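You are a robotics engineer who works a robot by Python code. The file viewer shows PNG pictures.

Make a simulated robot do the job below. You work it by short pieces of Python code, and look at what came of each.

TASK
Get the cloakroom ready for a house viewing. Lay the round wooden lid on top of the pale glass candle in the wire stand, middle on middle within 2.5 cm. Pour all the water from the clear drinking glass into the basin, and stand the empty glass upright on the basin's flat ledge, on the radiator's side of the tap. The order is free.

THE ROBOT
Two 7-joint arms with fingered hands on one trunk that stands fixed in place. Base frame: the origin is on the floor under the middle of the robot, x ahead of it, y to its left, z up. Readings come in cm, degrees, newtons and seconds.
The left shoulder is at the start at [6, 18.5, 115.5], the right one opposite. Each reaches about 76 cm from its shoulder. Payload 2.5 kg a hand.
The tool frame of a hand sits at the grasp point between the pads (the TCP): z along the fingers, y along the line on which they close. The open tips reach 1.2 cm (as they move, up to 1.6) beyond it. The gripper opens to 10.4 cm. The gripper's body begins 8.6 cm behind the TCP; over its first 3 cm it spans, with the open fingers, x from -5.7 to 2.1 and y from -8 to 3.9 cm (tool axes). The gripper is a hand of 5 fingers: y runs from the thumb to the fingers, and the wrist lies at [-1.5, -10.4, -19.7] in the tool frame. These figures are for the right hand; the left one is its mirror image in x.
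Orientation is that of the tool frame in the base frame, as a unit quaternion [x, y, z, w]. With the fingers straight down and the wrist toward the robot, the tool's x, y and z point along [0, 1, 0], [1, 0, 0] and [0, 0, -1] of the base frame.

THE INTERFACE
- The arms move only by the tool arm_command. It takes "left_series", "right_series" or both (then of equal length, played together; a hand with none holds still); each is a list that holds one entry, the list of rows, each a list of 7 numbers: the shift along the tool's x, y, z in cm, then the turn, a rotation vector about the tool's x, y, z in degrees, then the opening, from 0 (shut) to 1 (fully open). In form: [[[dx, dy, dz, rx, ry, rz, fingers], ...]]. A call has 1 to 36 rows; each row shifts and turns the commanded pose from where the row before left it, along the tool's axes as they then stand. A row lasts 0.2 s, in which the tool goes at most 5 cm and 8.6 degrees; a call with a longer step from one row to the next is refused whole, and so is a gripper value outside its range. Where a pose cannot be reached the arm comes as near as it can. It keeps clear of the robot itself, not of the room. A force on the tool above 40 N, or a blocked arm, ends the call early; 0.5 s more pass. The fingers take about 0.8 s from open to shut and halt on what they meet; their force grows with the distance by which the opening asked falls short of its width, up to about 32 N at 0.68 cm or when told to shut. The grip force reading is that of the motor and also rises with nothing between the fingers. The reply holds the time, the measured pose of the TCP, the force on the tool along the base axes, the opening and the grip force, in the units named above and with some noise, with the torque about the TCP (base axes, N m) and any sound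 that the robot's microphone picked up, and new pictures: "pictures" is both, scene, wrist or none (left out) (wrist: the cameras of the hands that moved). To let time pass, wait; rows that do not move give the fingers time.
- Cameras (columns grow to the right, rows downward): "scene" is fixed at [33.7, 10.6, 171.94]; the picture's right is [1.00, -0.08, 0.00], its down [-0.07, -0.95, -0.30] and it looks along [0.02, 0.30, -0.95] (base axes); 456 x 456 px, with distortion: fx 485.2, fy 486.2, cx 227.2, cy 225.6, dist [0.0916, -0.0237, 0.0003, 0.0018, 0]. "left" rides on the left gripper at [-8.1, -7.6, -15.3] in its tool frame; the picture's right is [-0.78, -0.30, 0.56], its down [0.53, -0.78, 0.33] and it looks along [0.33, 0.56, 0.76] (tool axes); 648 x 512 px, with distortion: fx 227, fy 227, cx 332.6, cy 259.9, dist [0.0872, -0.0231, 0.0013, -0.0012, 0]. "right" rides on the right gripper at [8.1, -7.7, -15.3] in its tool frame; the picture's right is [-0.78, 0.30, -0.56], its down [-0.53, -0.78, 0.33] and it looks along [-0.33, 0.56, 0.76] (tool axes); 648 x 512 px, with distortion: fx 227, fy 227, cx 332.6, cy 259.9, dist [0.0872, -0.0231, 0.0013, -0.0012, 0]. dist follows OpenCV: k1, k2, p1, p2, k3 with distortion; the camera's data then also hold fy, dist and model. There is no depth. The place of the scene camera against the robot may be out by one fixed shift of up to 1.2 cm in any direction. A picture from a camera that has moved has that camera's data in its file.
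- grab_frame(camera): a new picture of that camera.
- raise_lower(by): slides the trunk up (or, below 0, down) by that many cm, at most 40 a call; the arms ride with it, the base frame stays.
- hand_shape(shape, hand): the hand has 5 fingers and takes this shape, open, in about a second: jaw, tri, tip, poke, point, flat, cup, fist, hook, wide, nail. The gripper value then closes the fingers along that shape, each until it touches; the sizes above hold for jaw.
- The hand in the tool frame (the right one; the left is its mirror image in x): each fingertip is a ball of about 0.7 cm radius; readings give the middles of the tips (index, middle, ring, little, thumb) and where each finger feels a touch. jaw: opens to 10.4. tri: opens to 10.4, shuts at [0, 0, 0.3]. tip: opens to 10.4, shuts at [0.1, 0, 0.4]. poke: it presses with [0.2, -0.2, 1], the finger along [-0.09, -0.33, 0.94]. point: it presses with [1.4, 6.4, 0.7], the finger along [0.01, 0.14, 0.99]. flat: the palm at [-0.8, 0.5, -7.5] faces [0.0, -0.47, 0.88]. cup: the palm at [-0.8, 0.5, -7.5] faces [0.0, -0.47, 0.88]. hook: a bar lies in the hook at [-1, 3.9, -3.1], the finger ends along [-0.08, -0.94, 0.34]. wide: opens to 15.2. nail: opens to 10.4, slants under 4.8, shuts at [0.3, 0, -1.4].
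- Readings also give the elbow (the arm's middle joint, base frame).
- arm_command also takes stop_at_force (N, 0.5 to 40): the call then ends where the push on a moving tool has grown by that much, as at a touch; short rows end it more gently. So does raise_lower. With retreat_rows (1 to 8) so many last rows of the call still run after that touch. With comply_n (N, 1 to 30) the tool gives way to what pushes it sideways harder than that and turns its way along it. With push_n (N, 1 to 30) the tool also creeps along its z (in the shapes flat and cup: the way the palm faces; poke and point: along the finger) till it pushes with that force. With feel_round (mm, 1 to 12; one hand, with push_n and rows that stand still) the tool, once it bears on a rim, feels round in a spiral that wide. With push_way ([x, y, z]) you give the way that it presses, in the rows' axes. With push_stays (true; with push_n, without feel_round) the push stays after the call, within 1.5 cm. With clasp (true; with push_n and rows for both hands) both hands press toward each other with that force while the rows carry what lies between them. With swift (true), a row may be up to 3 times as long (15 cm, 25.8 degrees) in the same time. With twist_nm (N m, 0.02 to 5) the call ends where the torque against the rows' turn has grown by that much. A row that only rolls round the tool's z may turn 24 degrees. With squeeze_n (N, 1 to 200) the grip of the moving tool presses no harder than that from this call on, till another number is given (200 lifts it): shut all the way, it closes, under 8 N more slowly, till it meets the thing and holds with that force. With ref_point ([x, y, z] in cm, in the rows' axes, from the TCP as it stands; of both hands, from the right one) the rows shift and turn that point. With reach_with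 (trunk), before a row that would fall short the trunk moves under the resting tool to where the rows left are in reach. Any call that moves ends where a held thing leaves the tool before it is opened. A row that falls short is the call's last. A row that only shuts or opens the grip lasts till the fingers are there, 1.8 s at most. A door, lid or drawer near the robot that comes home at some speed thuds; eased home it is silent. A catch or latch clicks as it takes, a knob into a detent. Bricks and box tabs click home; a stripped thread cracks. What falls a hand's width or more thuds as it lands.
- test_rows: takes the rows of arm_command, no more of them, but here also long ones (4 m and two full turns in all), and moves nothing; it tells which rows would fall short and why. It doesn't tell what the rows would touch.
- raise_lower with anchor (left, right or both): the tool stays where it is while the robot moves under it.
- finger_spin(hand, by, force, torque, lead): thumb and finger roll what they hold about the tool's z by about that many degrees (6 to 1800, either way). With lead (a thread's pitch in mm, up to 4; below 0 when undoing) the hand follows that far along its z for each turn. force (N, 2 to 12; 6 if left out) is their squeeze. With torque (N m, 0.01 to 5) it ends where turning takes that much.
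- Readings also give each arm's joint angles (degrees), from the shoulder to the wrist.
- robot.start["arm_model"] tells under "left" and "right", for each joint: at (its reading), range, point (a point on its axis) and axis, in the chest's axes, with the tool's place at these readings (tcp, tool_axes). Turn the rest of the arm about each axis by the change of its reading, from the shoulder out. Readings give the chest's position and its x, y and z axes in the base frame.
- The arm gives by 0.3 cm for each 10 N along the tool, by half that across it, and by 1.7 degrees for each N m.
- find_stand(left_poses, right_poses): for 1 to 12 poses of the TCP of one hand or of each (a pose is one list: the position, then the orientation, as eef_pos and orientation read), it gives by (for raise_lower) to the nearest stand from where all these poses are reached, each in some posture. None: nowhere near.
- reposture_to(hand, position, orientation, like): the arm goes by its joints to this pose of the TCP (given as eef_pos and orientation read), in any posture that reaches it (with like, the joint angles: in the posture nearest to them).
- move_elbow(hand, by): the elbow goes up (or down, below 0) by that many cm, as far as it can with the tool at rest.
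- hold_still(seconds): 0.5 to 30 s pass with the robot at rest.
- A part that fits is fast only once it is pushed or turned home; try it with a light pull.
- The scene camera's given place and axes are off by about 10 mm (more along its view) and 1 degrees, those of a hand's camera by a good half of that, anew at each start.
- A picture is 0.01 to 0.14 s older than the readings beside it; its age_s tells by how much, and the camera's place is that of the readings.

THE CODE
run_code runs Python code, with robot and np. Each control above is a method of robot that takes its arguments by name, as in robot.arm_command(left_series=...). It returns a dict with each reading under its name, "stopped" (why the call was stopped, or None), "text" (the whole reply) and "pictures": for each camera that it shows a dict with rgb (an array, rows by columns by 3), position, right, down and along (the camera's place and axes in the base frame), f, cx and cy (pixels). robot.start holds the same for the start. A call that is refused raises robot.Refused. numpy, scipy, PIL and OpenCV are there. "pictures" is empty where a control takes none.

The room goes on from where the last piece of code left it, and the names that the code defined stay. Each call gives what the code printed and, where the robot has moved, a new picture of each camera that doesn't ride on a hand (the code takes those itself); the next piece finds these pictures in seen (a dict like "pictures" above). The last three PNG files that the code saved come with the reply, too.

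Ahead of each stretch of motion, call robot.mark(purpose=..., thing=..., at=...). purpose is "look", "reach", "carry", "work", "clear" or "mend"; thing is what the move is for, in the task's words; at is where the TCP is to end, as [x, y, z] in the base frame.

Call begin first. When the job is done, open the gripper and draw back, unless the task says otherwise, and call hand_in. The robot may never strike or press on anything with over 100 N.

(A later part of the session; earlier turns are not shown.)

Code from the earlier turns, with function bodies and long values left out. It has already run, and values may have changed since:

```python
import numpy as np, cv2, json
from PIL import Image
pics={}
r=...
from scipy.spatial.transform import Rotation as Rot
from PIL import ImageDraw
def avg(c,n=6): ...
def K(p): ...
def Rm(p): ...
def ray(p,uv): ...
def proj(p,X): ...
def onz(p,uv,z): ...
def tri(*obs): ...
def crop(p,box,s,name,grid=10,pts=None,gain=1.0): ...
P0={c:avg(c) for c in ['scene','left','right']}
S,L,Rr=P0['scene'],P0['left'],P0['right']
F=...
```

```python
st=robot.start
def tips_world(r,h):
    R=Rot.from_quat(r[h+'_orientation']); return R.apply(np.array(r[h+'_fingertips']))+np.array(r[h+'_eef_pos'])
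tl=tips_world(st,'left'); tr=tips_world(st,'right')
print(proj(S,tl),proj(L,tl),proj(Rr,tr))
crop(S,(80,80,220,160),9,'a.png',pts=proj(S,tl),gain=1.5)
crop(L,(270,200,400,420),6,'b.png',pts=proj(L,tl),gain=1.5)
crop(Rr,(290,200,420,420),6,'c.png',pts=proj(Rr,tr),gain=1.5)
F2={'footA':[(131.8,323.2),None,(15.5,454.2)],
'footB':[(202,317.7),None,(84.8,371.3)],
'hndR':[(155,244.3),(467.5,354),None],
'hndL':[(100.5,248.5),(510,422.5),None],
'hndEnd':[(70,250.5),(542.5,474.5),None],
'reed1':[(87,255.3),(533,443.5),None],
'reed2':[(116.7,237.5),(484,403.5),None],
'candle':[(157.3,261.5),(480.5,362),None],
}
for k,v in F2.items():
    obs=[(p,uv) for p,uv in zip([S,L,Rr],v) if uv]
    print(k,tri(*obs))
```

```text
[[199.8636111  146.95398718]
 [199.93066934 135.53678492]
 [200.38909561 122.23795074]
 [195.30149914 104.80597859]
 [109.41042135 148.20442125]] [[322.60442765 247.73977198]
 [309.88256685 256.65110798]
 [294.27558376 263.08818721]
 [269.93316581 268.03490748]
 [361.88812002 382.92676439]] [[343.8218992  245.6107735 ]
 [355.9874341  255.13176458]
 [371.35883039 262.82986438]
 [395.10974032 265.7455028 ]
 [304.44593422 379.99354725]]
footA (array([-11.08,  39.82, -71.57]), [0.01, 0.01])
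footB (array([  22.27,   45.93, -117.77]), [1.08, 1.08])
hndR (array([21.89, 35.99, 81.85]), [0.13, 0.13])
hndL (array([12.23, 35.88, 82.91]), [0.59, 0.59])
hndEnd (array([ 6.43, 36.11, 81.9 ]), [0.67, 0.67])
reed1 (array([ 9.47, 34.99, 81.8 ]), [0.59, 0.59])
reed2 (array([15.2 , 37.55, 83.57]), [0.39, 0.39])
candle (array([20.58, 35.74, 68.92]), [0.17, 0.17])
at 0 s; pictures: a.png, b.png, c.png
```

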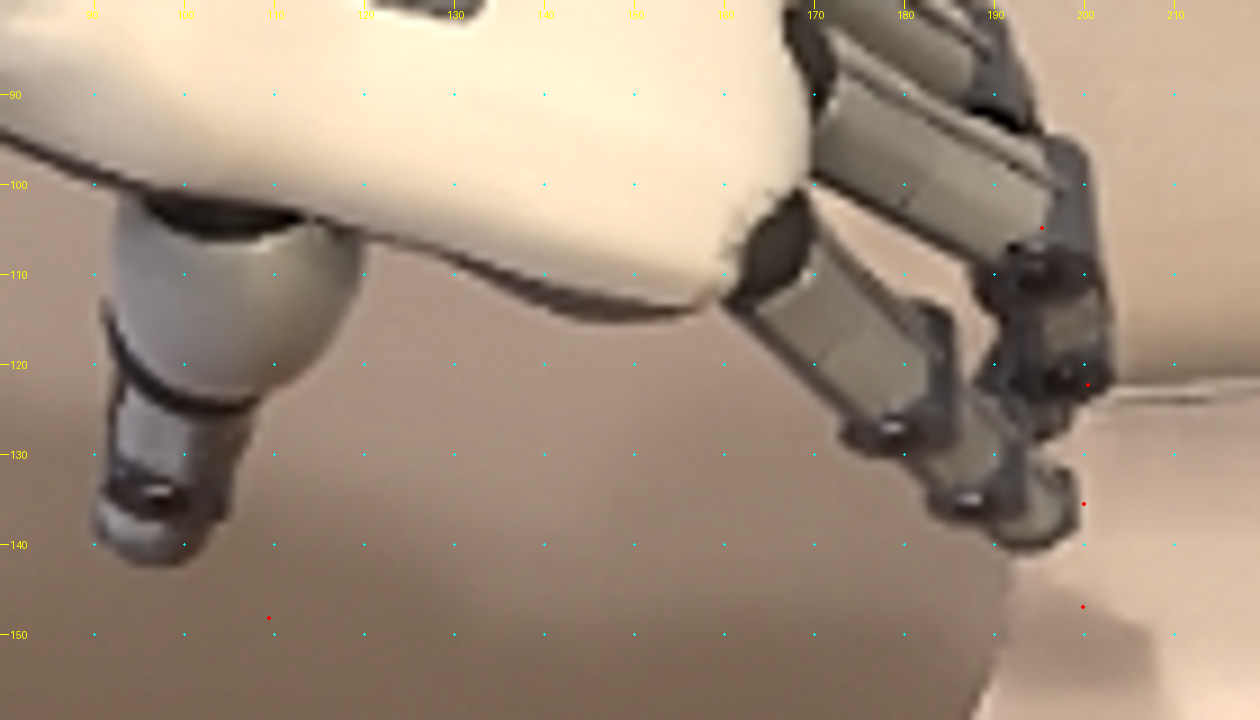

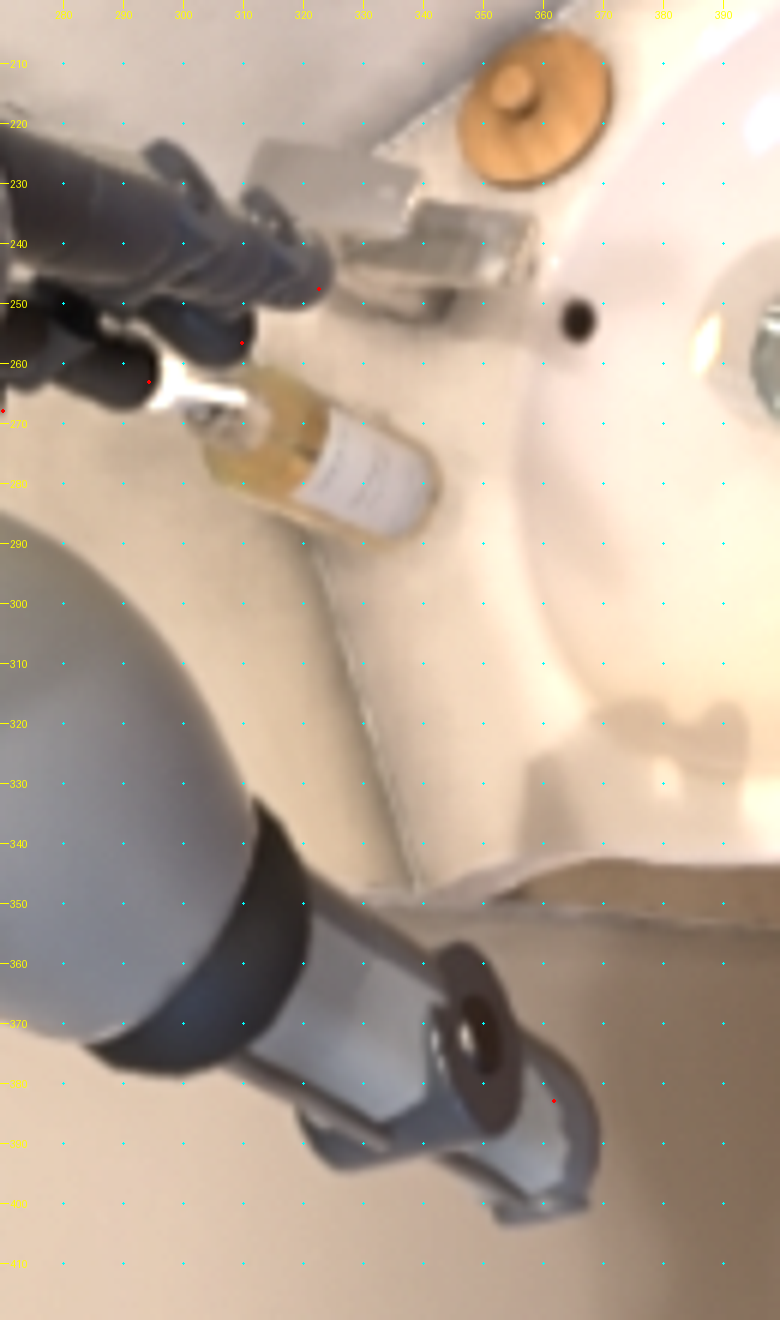

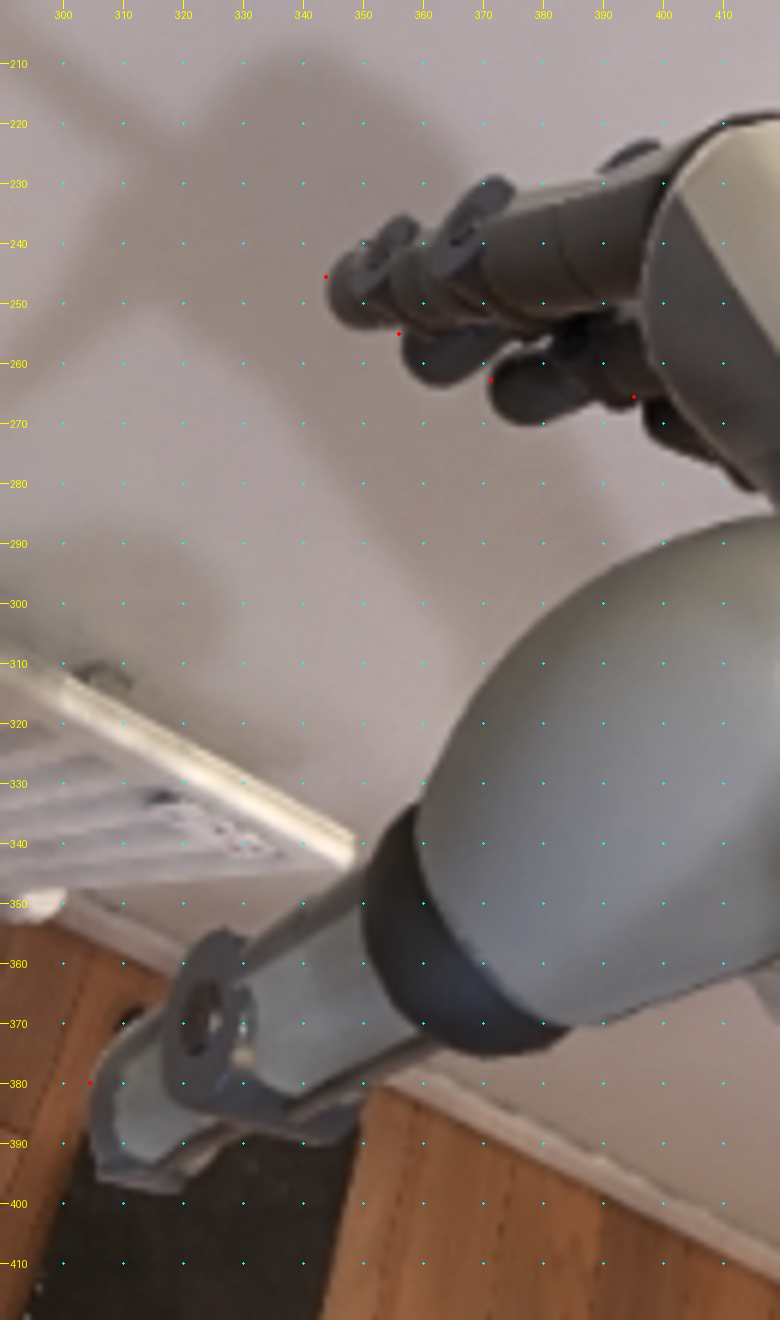

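```python
from scipy.optimize import least_squares
S['cam']='scene';L['cam']='left';Rr['cam']='right'
def corr(p,c):
    q=dict(p); R=Rm(p); U,_,Vt=np.linalg.svd(R); R=U@Vt
    q['position']=p['position']+R.T@c[3:6]
    R2=Rot.from_rotvec(np.radians(c[:3])).as_matrix()@R
    q['right'],q['down'],q['along']=R2
    return q
OBS={}
for k,v in {**F,**F2}.items():
    OBS[k]=[(p,uv) for p,uv in zip([S,L,Rr],v) if uv]
KN=[(S,tl[0],(193.5,135.3),1.5),(S,tl[4],(98,136),3),
    (L,tl[0],(318.5,244.7),1.5),(L,tl[1],(305.5,254),1.5),(L,tl[2],(289.5,261.5),1.5),
    (Rr,tr[0],(350,247.7),1.5),(Rr,tr[1],(362.7,257.5),1.5),(Rr,tr[2],(377.3,264),1.5)]
ZC={'footA':(0.7,0.4),'footB':(0.7,0.4)}
SIG={'drain':1.5,'spoutR':1.5,'spoutL':1.5,'splashtopcorner':2,'candle':1.2,'splashtopR':1.2,'ledge_end':1.,'hndEnd':1.2}
CI={'scene':0,'left':1,'right':2}
def BA(verbose=True):
    names=list(OBS)
    X0=[tri(*OBS[k])[0] for k in names]
    X0=[onz(*OBS[k][0],ZC[k][0]) if k in ZC else x for k,x in zip(names,X0)]
    def res(x):
        C=x[:18].reshape(3,6); X=dict(zip(names,x[18:].reshape(-1,3))); r=[]; cache={}
        def cp(p):
            if id(p) not in cache: cache[id(p)]=corr(p,C[CI[p['cam']]])
            return cache[id(p)]
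        for k in names:
            for p,uv in OBS[k]: r+=list((proj(cp(p),X[k])[0]-uv)/SIG.get(k,0.7))
            if k in ZC: r.append((X[k][2]-ZC[k][0])/ZC[k][1])
        for p,Y,uv,s in KN: r+=list((proj(cp(p),Y)[0]-uv)/s)
        r+=list((X['splashtopR'][:2]-X['ledge_end'][:2])/0.4)
        r.append((X['splashtopR'][2]-X['splashtopcorner'][2])/0.4)
        r.append((X['hndR'][2]-X['hndL'][2])/0.2)
        r+=list(C[0]/np.array([.7,.7,.7,.9,.9,1.2]))+list(C[1]/np.array([.4,.4,.4,.35,.35,.45]))+list(C[2]/np.array([.4,.4,.4,.35,.35,.45]))
        return np.array(r)
    s=least_squares(res,np.r_[np.zeros(18),np.ravel(X0)],loss='soft_l1')
    C=s.x[:18].reshape(3,6); X=dict(zip(names,s.x[18:].reshape(-1,3)))
    if verbose:
        print(C.round(2),s.cost)
        for k in names: print(k,X[k].round(2),[ (proj(corr(p,C[CI[p['cam']]]),X[k])[0]-uv).round(1).tolist() for p,uv in OBS[k]])
        for p,Y,uv,_ in KN: print((proj(corr(p,C[CI[p['cam']]]),Y)[0]-uv).round(1),end=' ')
    return C,X
C,X=BA()
def cc(p): return corr(p,C[CI[p['cam']]])
```

```text
[[ 0.18 -0.99  0.09 -0.39  0.82  2.48]
 [ 0.08  0.24  0.16  0.45  0.18  0.48]
 [ 0.92  0.17  0.17 -0.52 -0.52 -0.  ]] 12.513630563386446
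knobtop [60.14 41.22 84.35] [[-0.1, 0.3], [-0.2, 0.2], [0.0, -0.2]]
drain [44.03 36.24 73.7 ] [[1.0, 0.5], [2.2, 0.7], [-0.4, -0.7]]
overflow [51.14 44.36 79.56] [[0.0, -0.0], [0.0, -0.0]]
ledge_end [63.71 27.06 82.45] [[-0.2, -0.1], [-0.3, 0.1], [0.6, 0.0]]
lidc [60.05 41.19 82.72] [[-0.2, 0.1], [-0.5, -0.0], [0.1, 0.1]]
spoutR [50.03 41.81 89.11] [[0.0, -0.1], [0.1, -0.0]]
spoutL [48.18 43.61 88.74] [[-0.1, 0.6], [-0.8, 0.1]]
leverR [52.08 43.91 92.49] [[0.0, -0.3], [0.3, -0.1]]
leverL [50.55 45.87 91.9 ] [[0.0, -0.0], [0.0, -0.0]]
splashtopcorner [ 64.31  58.84 112.4 ] [[-0.4, -0.6], [0.6, -0.8]]
splashtopR [ 63.96  26.84 112.47] [[-0.0, -0.1], [-0.3, 0.1]]
footA [ 5.33 30.08  0.68] [[0.2, 0.1], [-0.1, 0.1]]
footB [29.14 30.02  0.7 ] [[0.1, -0.2], [0.1, 0.3]]
hndR [22.48 36.69 74.55] [[-0.0, 0.2], [-0.1, 0.1]]
hndL [11.78 36.8  74.54] [[0.5, -0.4], [0.3, 0.1]]
hndEnd [ 5.44 36.89 74.07] [[-0.8, 0.2], [-0.2, -0.3]]
reed1 [ 8.8  35.66 73.98] [[-0.5, 0.2], [-0.2, -0.2]]
reed2 [14.94 38.8  74.48] [[0.3, -0.2], [0.2, 0.1]]
candle [21.1  36.48 60.22] [[-0.5, 0.5], [-0.5, -0.2]]
[0.1 0.1] [0.7 0.1] [0.1 0.5] [0.2 0.4] [ 0.3 -0.6] [-0.1 -0.3] [-0.8 -0.7] [-0.1  0.5]
at 0 s; pictures: none, as the robot has not moved
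```

```python
Sc,Lc,Rc=cc(S),cc(L),cc(Rr)
def circ(c,r,n=48):
    a=np.linspace(0,2*np.pi,n,endpoint=False); return np.c_[c[0]+r*np.cos(a),c[1]+r*np.sin(a),np.full(n,c[2])]
print('rim',tri((Sc,(264.3,227)),(Lc,(402,255))),'bot',tri((Sc,(264.5,242)),(Lc,(415,261))),'water',tri((Sc,(264.7,236)),(Lc,(409.5,259.5))))
def enh(p,box,s,name,pts=None,lo=None,hi=None):
    q=dict(p); x0,y0,x1,y1=box; a=p['rgb'].astype(float); sub=a[y0:y1,x0:x1]
    l=np.percentile(sub,lo or 25,axis=(0,1)); h=np.percentile(sub,hi or 97,axis=(0,1))
    q['rgb']=np.clip((a-l)/(h-l)*235+10,0,255); crop(q,box,s,name,pts=pts)
S2=avg('scene',16);S2['cam']='scene';L2=avg('left',16);L2['cam']='left';R2=avg('right',16);R2['cam']='right'
enh(S2,(235,198,295,268),14,'a.png',lo=30)
enh(L2,(375,228,440,288),14,'b.png',lo=25)
enh(R2,(0,205,80,300),11,'c.png',lo=30)
```

```text
rim (array([43.97, 36.56, 81.69]), [0.03, 0.03]) bot (array([44.5 , 35.44, 74.52]), [0.07, 0.07]) water (array([44.43, 36.11, 76.86]), [0.0, 0.0])
at 0 s; pictures: a.png, b.png, c.png
```

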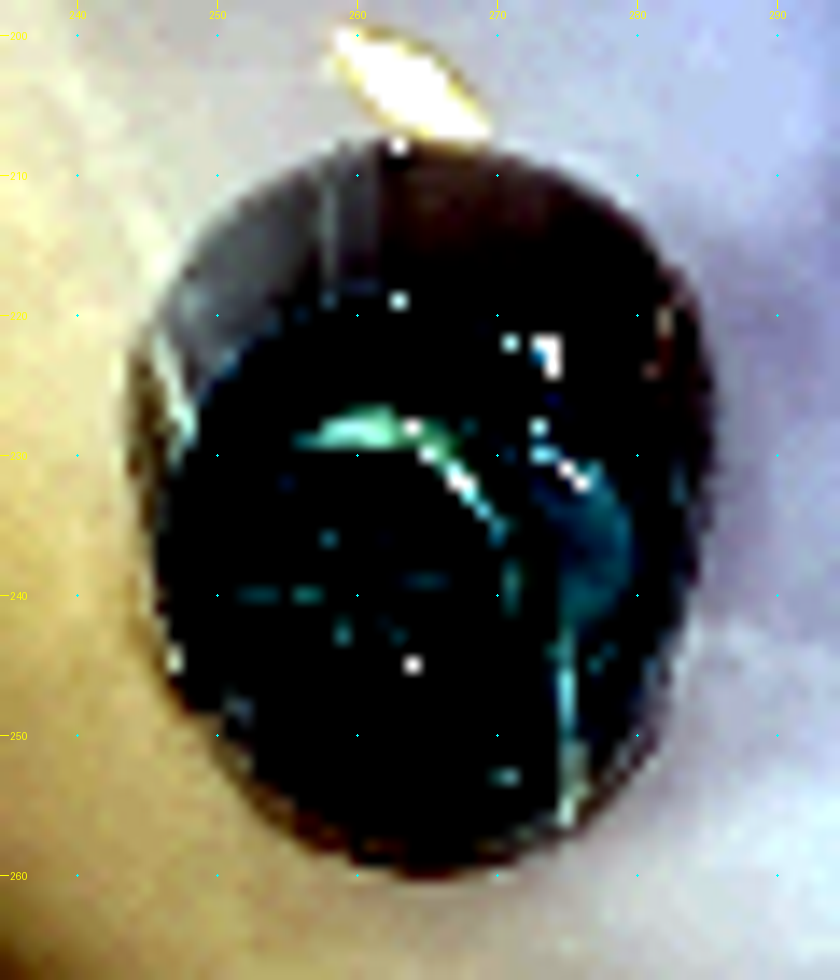

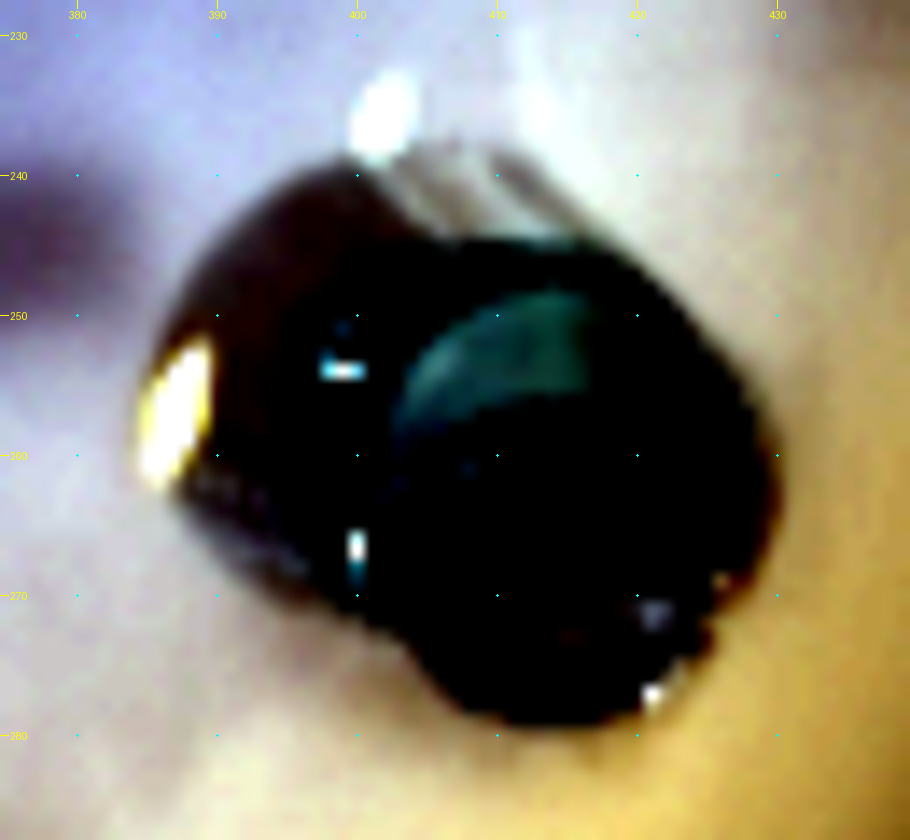

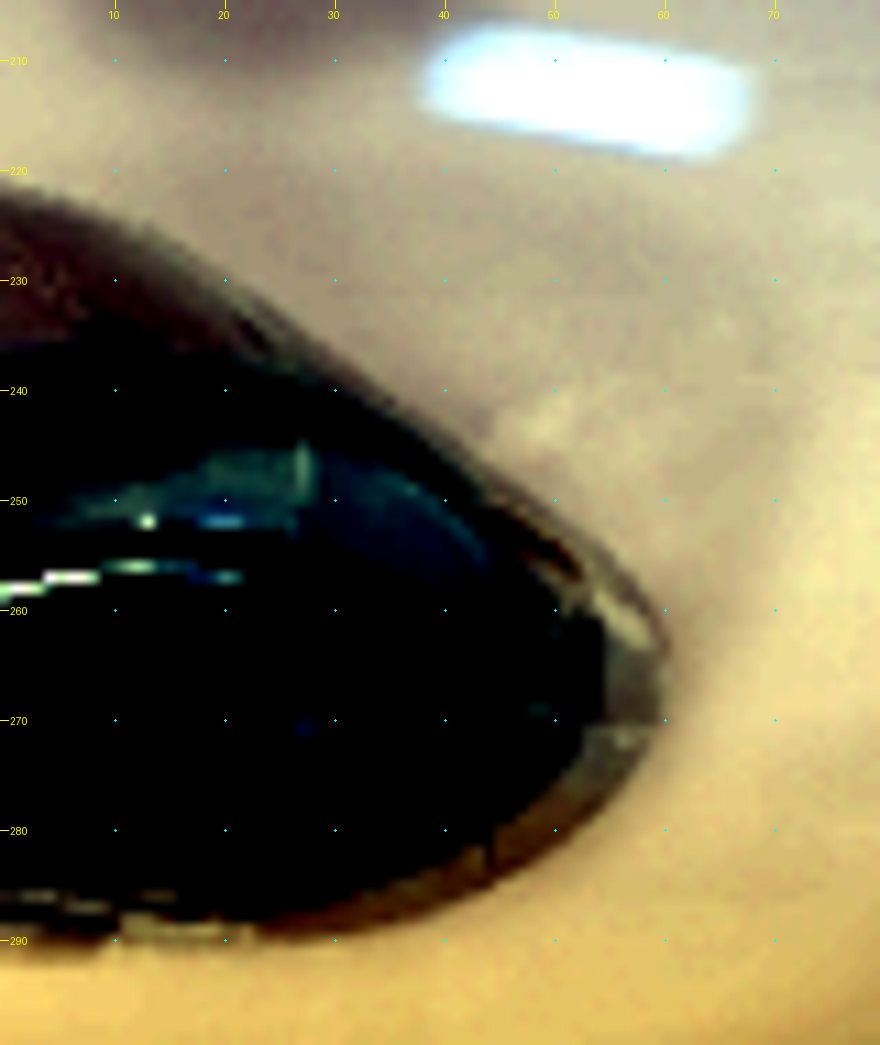

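```python
def fit_circle(obs,x0,fixz=None):
    def res(x):
        r=[]
        z=x[2] if fixz is None else fixz
        for p,pts in obs:
            for uv in pts:
                Y=onz(p,uv,z); r.append(np.hypot(*(Y[:2]-x[:2]))-x[3])
        return r
    s=least_squares(res,x0); return s.x.round(2),np.abs(s.fun).max().round(2)
rimS=[(243.5,226),(246,218),(252,211.5),(263,207.5),(272,208.7),(280,213.5),(284.5,221),(285.5,228)]
rimL=[(384.5,258),(385.5,251),(390,244),(397,239),(406,237.5),(387,264),(392,269)]
rimR=[(0,221.5),(10,224.5),(18,229)]
print('rim',fit_circle([(Sc,rimS),(Lc,rimL),(Rc,rimR)],[44,36,82,3.7]))
botS=[(247,246),(252,254),(258,258.7),(265,260),(273,258.5),(280,253),(283.5,246)]
botL=[(424,251),(428.5,257),(430.3,263),(428.5,269)]
botR=[(54,255),(60,264),(58.5,272),(50,281.5),(40,286.5),(25,290),(10,290.5)]
print('bot',fit_circle([(Sc,botS),(Lc,botL),(Rc,botR)],[44,36,74,3.3]))
lidS=[(326.5,195),(346,177),(367,196),(347,214),(332,182.5),(361,209)]
lidL=[(345.7,220),(361,204.6),(370.5,214),(355,229.8)]
lidR=[(14.7,144),(42,127.5),(91,156),(62,171.5),(25,162)]
print('lid',fit_circle([(Sc,lidS),(Lc,lidL),(Rc,lidR)],[60,41,82.7,3.7]))
print('knob',fit_circle([(Sc,[(343.5,192),(349,187),(355.2,192.5),(349.5,197.7)]),(Rc,[(39.3,140.5),(49,135.5),(61.7,143.5),(53,148)]),(Lc,[(351.3,214.5),(355,210.3),(358.5,213.5),(354.5,218)])],[60,41,84.4,1]))
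print('candle',fit_circle([(Sc,[(141.5,261),(146,273),(157,277.3),(168,273),(173,262),(169,251.5)]),(Lc,[(474,343.7),(488,348),(497,357),(499.3,366),(494,376),(465,347.5)])],[21,36,60,3.7]))
bowl=[(190,200),(197,178),(215,164),(240,159),(265,163),(290,175),(307,188),(323,203),(338,231),(343.5,255),(339,278),(325,294),(300,299.5),(270,292),(235,272),(205,242),(193,220)]
outer=[(193,140),(187,165),(177,190),(173,215),(178,243),(192,268),(215,290),(245,308),(275,316),(300,317),(325,308),(345,292),(360,276),(379,268)]
BOWL=np.array([onz(Sc,u,82) for u in bowl]); OUT=np.array([onz(Sc,u,81) for u in outer])
print(BOWL[:,:2].round(1).tolist()); print(OUT[:,:2].round(1).tolist())
print('corner',onz(Sc,(353,113.5),82.4),onz(Sc,(205,123.5),82.4),onz(Lc,(339,347.5),82.4))
print('lever end',tri((Sc,(344,130)),(Lc,(313,222.5))))
print('tap base',[onz(Sc,u,82).round(1) for u in [(320,169.5),(331,160),(339,146)]],[onz(Lc,u,82).round(1) for u in [(345,250),(340,253),(327,251)]])
print('soap',onz(Sc,(272,137),82),tri((Sc,(282,98.5)),(Lc,(296,262))))
crop(S2,(240,80,380,220),9,'a.png',gain=1.3)
```

```text
rim (array([44.01, 36.41, 82.21,  3.96]), np.float64(0.13))
bot (array([44.82, 35.88, 73.12,  3.75]), np.float64(0.14))
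lid (array([60.06, 41.21, 82.76,  3.76]), np.float64(0.14))
knob (array([60.14, 41.22, 84.34,  1.09]), np.float64(0.11))
candle (array([21.32, 36.35, 60.95,  3.56]), np.float64(0.07))
[[30.3, 42.9], [31.9, 47.3], [35.6, 50.0], [40.6, 50.7], [45.4, 49.4], [50.0, 46.6], [52.9, 43.6], [55.6, 40.3], [57.6, 34.6], [57.9, 30.0], [56.4, 25.8], [53.5, 23.1], [48.9, 22.4], [43.7, 24.2], [37.7, 28.3], [32.6, 34.4], [30.6, 38.8]]
[[31.6, 55.9], [30.1, 50.6], [27.9, 45.5], [26.9, 40.5], [27.5, 34.9], [29.8, 29.9], [33.8, 25.5], [38.9, 21.8], [44.2, 20.0], [48.6, 19.5], [53.3, 20.7], [57.4, 23.3], [60.6, 26.0], [64.3, 27.3]]
corner [64.00026507 58.57556056 82.4       ] [34.28033195 58.6628567  82.4       ] [32.08553186 58.91771161 82.4       ]
lever end (array([58.18, 49.51, 93.08]), [0.11, 0.11])
tap base [array([55.9, 47.2, 82. ]), array([58.4, 49.1, 82. ]), array([60.3, 51.9, 82. ])] [array([54. , 48.5, 82. ]), array([54.1, 50.2, 82. ]), array([57.3, 53.6, 82. ])]
soap [47.37257873 54.92189361 82.        ] (array([47.32, 54.1 , 97.35]), [0.03, 0.03])
at 0 s; pictures: a.png
```

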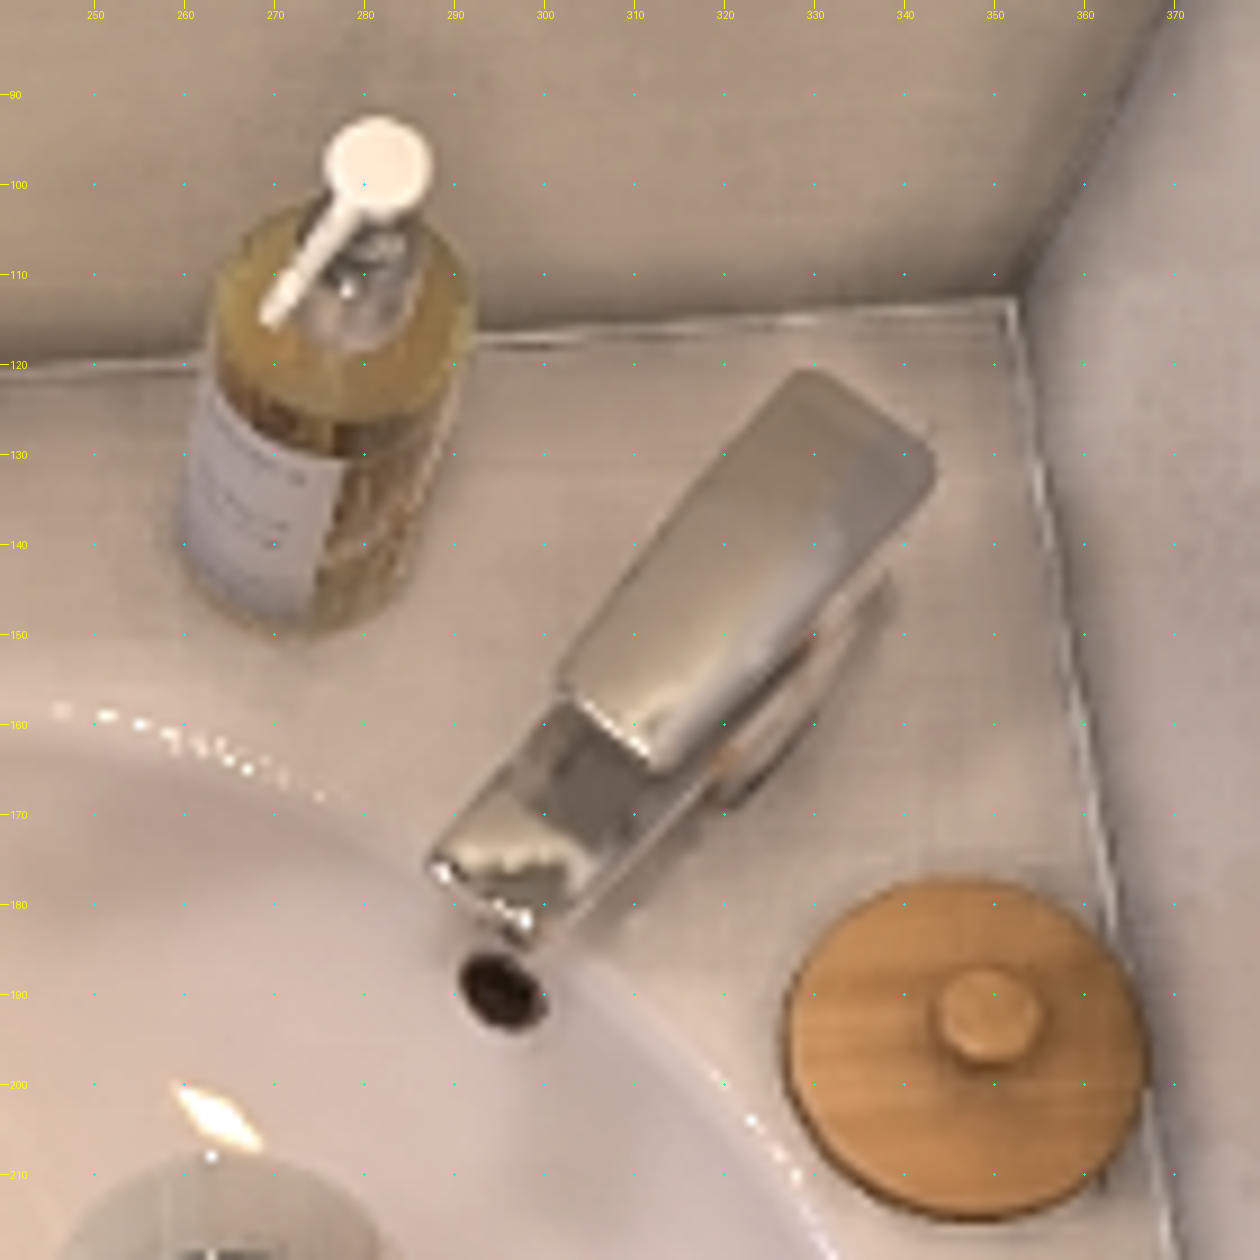

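```python
def pose(r,h='left'): return np.array(r[h+'_eef_pos'],float),Rot.from_quat(r[h+'_orientation'])
p0,R0=pose(st)
def totool(Xw,p=p0,R=R0): return R.inv().apply(np.array(Xw)-p).round(1)
for k,(a,b) in {'iDIP':((187,135.5),(314,235)),'iPIP':((178.7,127.7),(299,228.5)),'iMCP':((165,107),(268,232)),'tIP':((97,135),(349,372)),'tball':((106,110),(272,328))}.items():
    Y,e=tri((Sc,a),(Lc,b)); print(k,totool(Y),e)
robot.mark(purpose='reach',thing='round wooden lid',at=[60.1,41.2,83.8])
r=robot.hand_shape(shape='tip',hand='left')
print(r['text'])
def grab(c,n=6):
    p=avg(c,n); p['cam']=c; return p
S1=grab('scene');L1=grab('left')
crop(S1,(0,0,230,170),6,'a.png',pts=proj(cc(S1),tips_world(r,'left')),gain=1.3)
crop(L1,(180,180,420,420),5,'b.png',pts=proj(cc(L1),tips_world(r,'left')),gain=1.5)
```

```text
iDIP [-1.6  5.  -1.9] [0.05, 0.05]
iPIP [-1.8  4.2 -4.2] [0.04, 0.04]
iMCP [-0.8  3.  -6.7] [0.19, 0.19]
tIP [-1.1 -5.6 -2.3] [0.02, 0.02]
tball [-0.9 -3.4 -7.3] [0.05, 0.05]
clock: 0.9
left_eef_pos: [26.61, 40.05, 114.62]
left_orientation: [0.707, 0.707, 0.0, 0.0]
left_force: [0.3, 0.1, 0.0]
left_torque: [0.01, -0.01, 0.0]
left_gripper_width: 10.32
left_grip_force: 0.1
left_shape: tip
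left_fingertips: [[-0.13, 5.78, 0.28], [0.9, -0.3, -4.3], [2.47, -0.84, -5.02], [3.66, -0.93, -5.49], [0.06, -5.93, 0.19]]
left_joint angles: [-30.1, 76.6, 91.6, 115.6, 95.8, -113.8, 13.4]
left_elbow: [3.65, 45.14, 111.75]
right_eef_pos: [46.92, 3.7, 113.85]
right_orientation: [0.707, 0.707, 0.0, 0.0]
right_force: [-0.3, -0.2, -0.6]
right_torque: [0.01, -0.03, -0.02]
right_gripper_width: 10.38
right_grip_force: 0.1
right_shape: jaw
right_fingertips: [[0.56, 5.84, 0.32], [-1.1, 5.86, 0.42], [-2.81, 5.87, 0.0], [-4.23, 5.72, -1.84], [-0.02, -5.88, 0.21]]
right_joint angles: [109.7, 11.3, -75.7, 87.6, -107.7, 99.6, -107.3]
right_elbow: [31.16, -21.79, 124.81]
trunk travel left (down, up): [-55.0, 39.0]
chest position: [-0.05, -0.09, 115.46]
chest axes: [[1.0, 0.0, 0.0], [0.0, 1.0, 0.0], [0.0, 0.0, 1.0]]
at 1 s; pictures: scene, a.png, b.png
```

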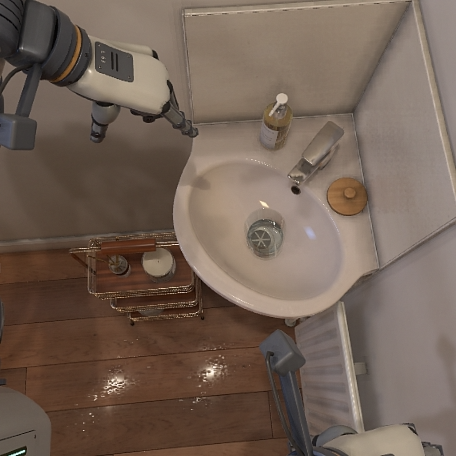

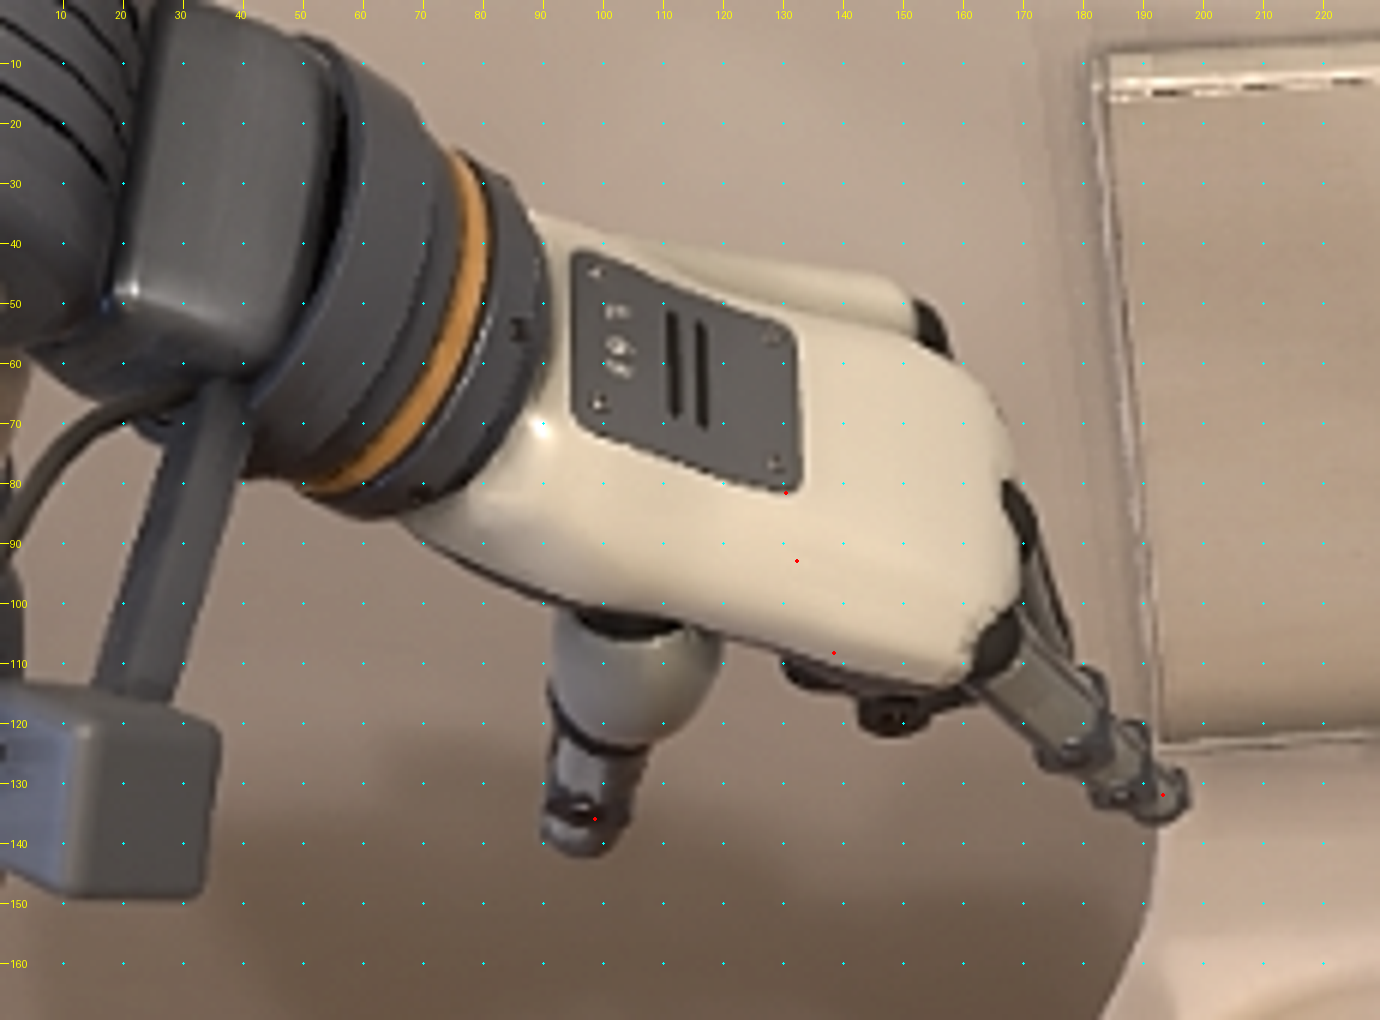

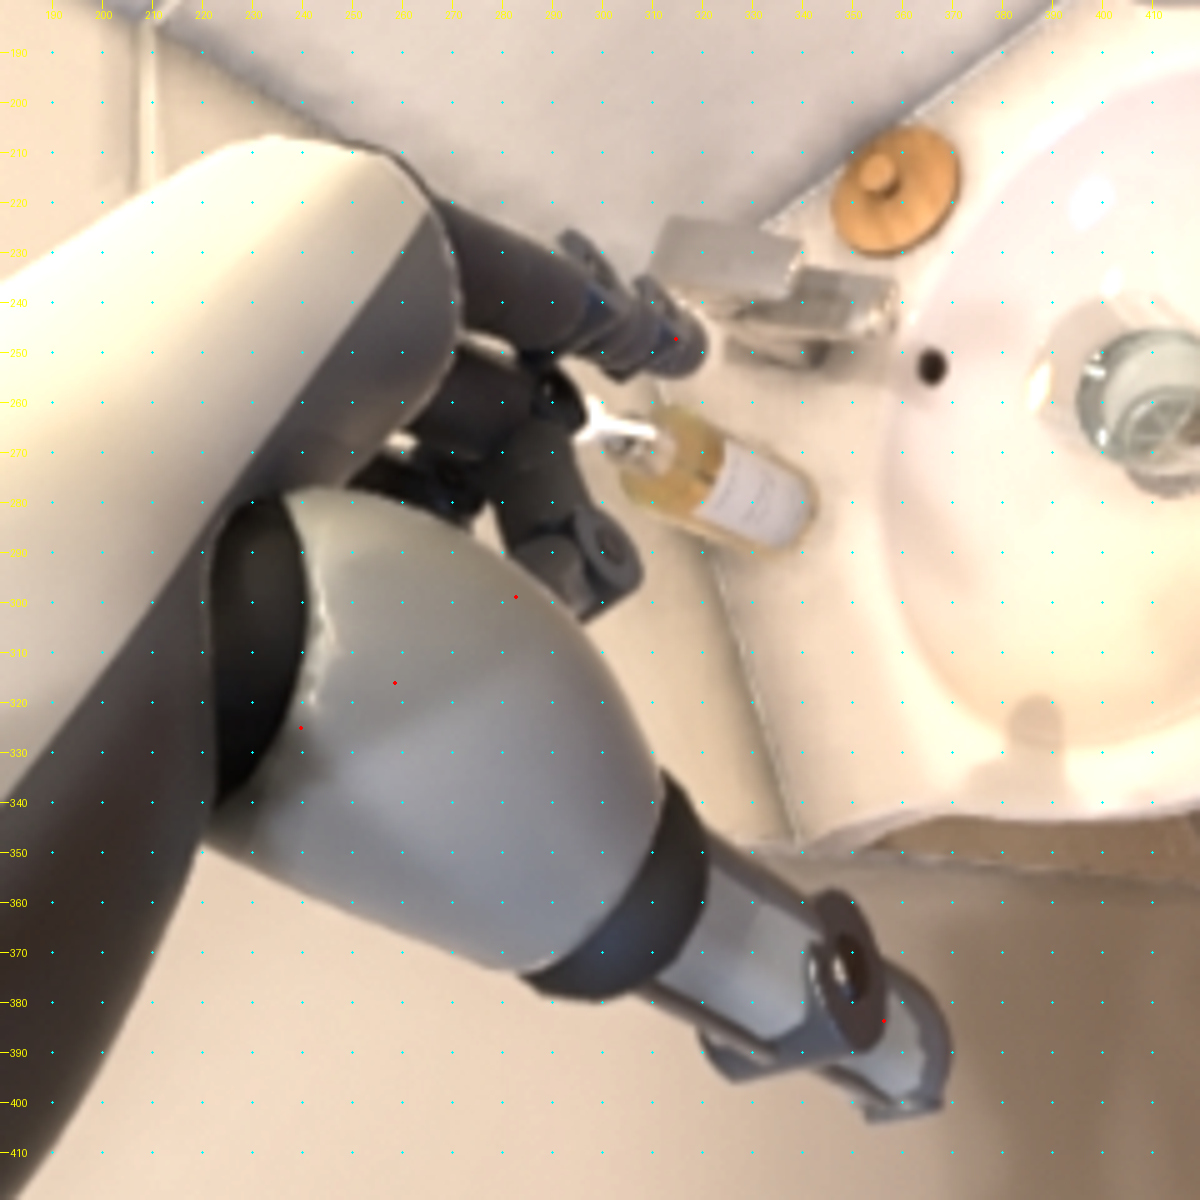

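```python
AM=st['arm_model']['left']; JP=np.array(AM['point']); JA=np.array(AM['axis']); JA/=np.linalg.norm(JA,axis=1)[:,None]
Q0=np.array(AM['at']); RNG=np.array(AM['range']); T0=np.array(AM['tcp']); TR0=Rot.from_matrix(np.array(AM['tool_axes']).T).as_matrix()
def rod(a,t):
    Kx=np.array([[0,-a[2],a[1]],[a[2],0,-a[0]],[-a[1],a[0],0]]); return np.eye(3)+np.sin(t)*Kx+(1-np.cos(t))*Kx@Kx
def fk(q,cz=115.46):
    R=np.eye(3);t=np.array([-0.05,-0.09,cz]);pts=[]
    for i in range(7):
        pts.append(R@JP[i]+t); Ri=rod(JA[i],np.radians(q[i]-Q0[i])); t=t+R@(JP[i]-Ri@JP[i]); R=R@Ri
    return R@T0+t,R@TR0,np.array(pts)
def ik(p,R,cz,q0,w=0.01):
    Rmx=R.as_matrix()
    def res(q):
        a,b,_=fk(q,cz); return np.r_[a-p,Rot.from_matrix(b@Rmx.T).as_rotvec()*30,(q-q0)*w]
    s=least_squares(res,np.clip(q0,RNG[:,0]+2.1,RNG[:,1]-2.1),bounds=(RNG[:,0]+2,RNG[:,1]-2))
    return s.x,np.linalg.norm(s.fun[:6])
def seg(a,b,ra,rb,n): return [np.r_[np.array(a)*(1-t)+np.array(b)*t,ra*(1-t)+rb*t] for t in np.linspace(0,1,n)]
def hand(w,shape='tip'):
    h=w/2+0.65; s=(5.8-h)/5.1; o=[]
    def finger(m,p,d,t): return seg(m,p,1.2,1.0,4)+seg(p,d,1.0,.9,3)+seg(d,t,.9,.72,3)
    if shape=='tip':
        o+=finger((-1,2.5,-7.3),(-.8,4.2-1.2*s,-4.2+.8*s),(-.5,5-3*s,-1.9+.5*s),(-.1,h,.35))
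        o+=finger((1,2.7,-7.5),(1,3,-3.3),(.9,.7,-2.6),(.9,-.3,-4.3))+finger((2.9,2.3,-7.7),(2.7,2.5,-3.9),(2.5,.2,-3.3),(2.5,-.8,-5))+finger((4.6,1.5,-8.5),(4.2,1.8,-5.2),(3.8,0,-4.3),(3.7,-.9,-5.5))
    else:
        o+=finger((-1,2.5,-7.3),(-.9,4.2-1.2*s,-4.2+.8*s),(-.7,5-3*s,-1.9+.5*s),(-.6,h,.35))
        o+=finger((1,2.7,-7.5),(1,5.4-1.4*s,-4.4+.8*s),(1.1,6.1-3.6*s,-1.7+.4*s),(1.1,h,.4))
        if shape=='jaw':
            o+=finger((2.9,2.3,-7.7),(2.9,4.6-1.2*s,-4.6+.8*s),(2.8,5.6-3.3*s,-2+.4*s),(2.8,h,0))+finger((4.6,1.5,-8.5),(4.5,3.4-1.*s,-5.8+.8*s),(4.4,4.6-2.7*s,-3.8+.6*s),(4.3,h,-1.8))
        else:
            o+=finger((2.9,2.3,-7.7),(2.7,2.5,-3.9),(2.5,.2,-3.3),(2.5,-.8,-5))+finger((4.6,1.5,-8.5),(4.2,1.8,-5.2),(3.8,0,-4.3),(3.7,-.9,-5.5))
    o+=seg((-.6,-3.2,-7.6),(-.3,-4.6+1.6*s,-5),1.8,1.3,3)+seg((-.3,-4.6+1.6*s,-5),(0,-5.5+3.4*s,-2.3),1.1,1.,3)+seg((0,-5.5+3.4*s,-2.3),(0,-h,.25),1.,.72,3)
    for x,xx,yy in [(-.8,0,2.1),(1.5,1.5,2.2),(4.2,3,1.)]: o+=seg((x,yy,-8.2),(xx,-4,-11.5),1.65,2.0,5)
    o+=seg((1.5,-6,-13.9),(1.5,-10.4,-19.7),3.7,4.3,4)
    o+=seg((-2,-8.5,-17.5),(-7,-8.3,-16.8),1,1,4)+[np.array([-8.4,-8.2,-16.1,2.6])]
    return np.array(o)
def draw(p,sph,box,s,name):
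    crop(p,box,s,name,grid=0,gain=1.3); im=Image.open(name); d=ImageDraw.Draw(im); pc=cc(p)
    for c in sph:
        z=(c[:3]-pc['position'])@pc['along']
        if z<3: continue
        u,v=proj(pc,c[:3])[0]; rr=c[3]*p['f']/z*s; U=(u-box[0]+.5)*s;V=(v-box[1]+.5)*s
        d.ellipse([U-rr,V-rr,U+rr,V+rr],outline='red')
    im.save(name)
def place(H,p,R): return np.c_[R.apply(H[:,:3])+p,H[:,3]]
draw(S1,place(hand(10.3),p0,R0),(0,0,230,170),6,'a.png')
print(fk(np.array(r['left_joint angles'])))
```

```text
(array([ 26.54901271,  40.10836186, 114.71860334]), array([[-1.41267004e-03,  9.99998997e-01,  1.03430524e-04],
       [ 9.99999002e-01,  1.41267212e-03, -2.00742712e-05],
       [-2.02203645e-05,  1.03402062e-04, -9.99999994e-01]]), array([[  5.95      ,  12.53      , 115.46      ],
       [  5.95      ,  18.41      , 115.46      ],
       [  5.00667582,  26.2886905 , 113.83556919],
       [  3.73751461,  45.13698135, 111.75562637],
       [  7.82232642,  45.3358789 , 119.26821928],
       [ 16.10486511,  41.59386804, 134.43674615],
       [ 19.41531865,  41.59626055, 130.0470888 ]]))
at 1 s; pictures: a.png
```

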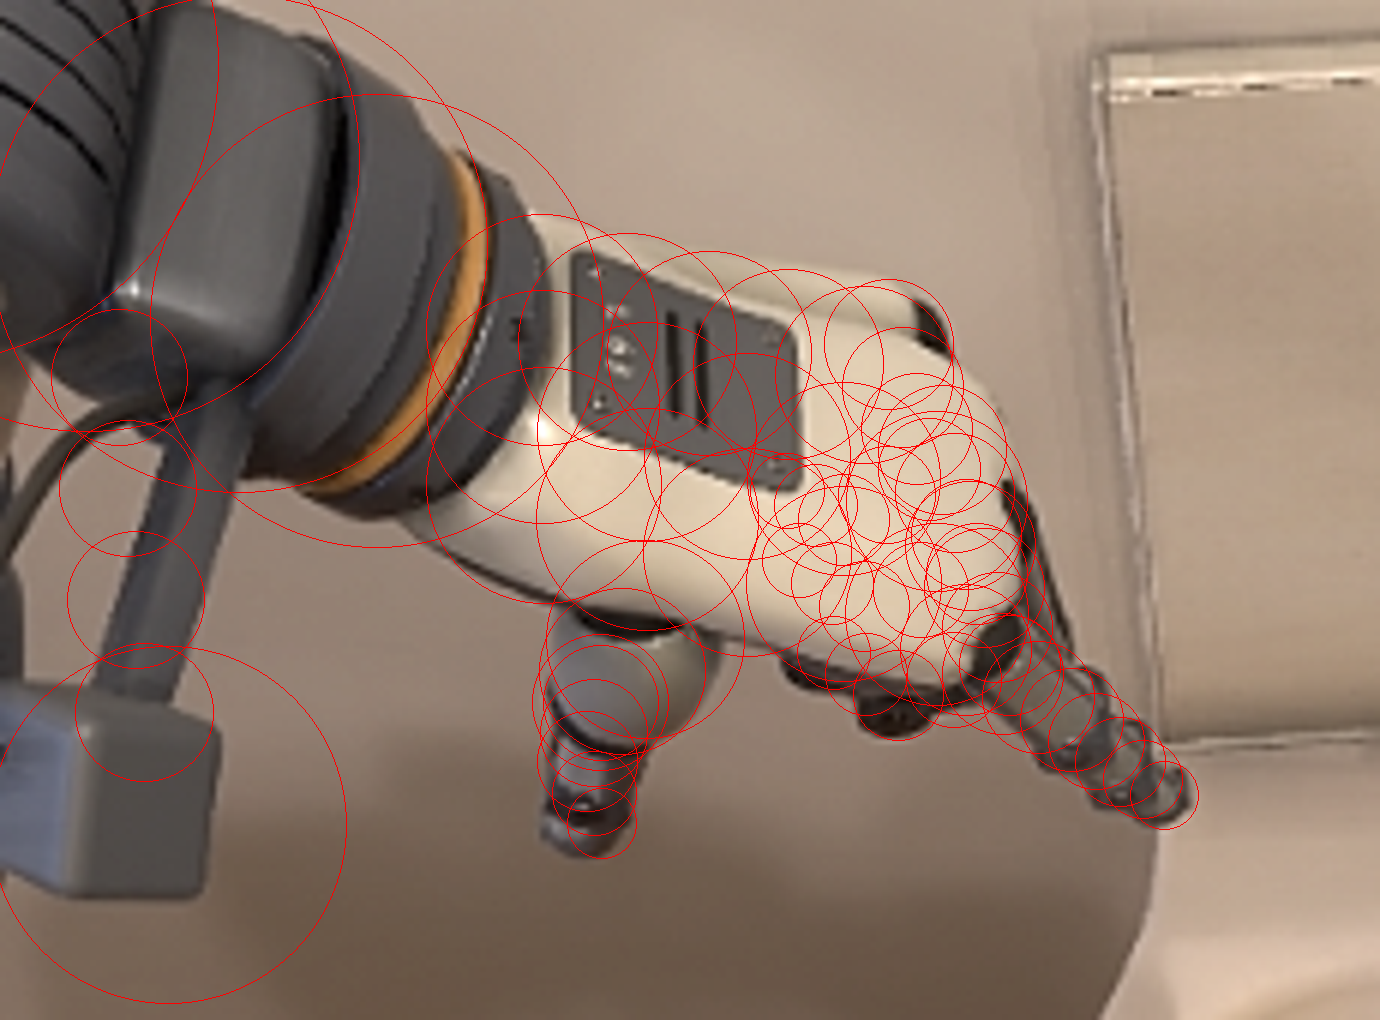

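```python
from matplotlib.path import Path as MPath
```

```text
Traceback (most recent call last):
  File "code10", line 2, in <module>
    from matplotlib.path import Path as MPath
ModuleNotFoundError: No module named 'matplotlib'
at 1 s; pictures: none, as the robot has not moved
```

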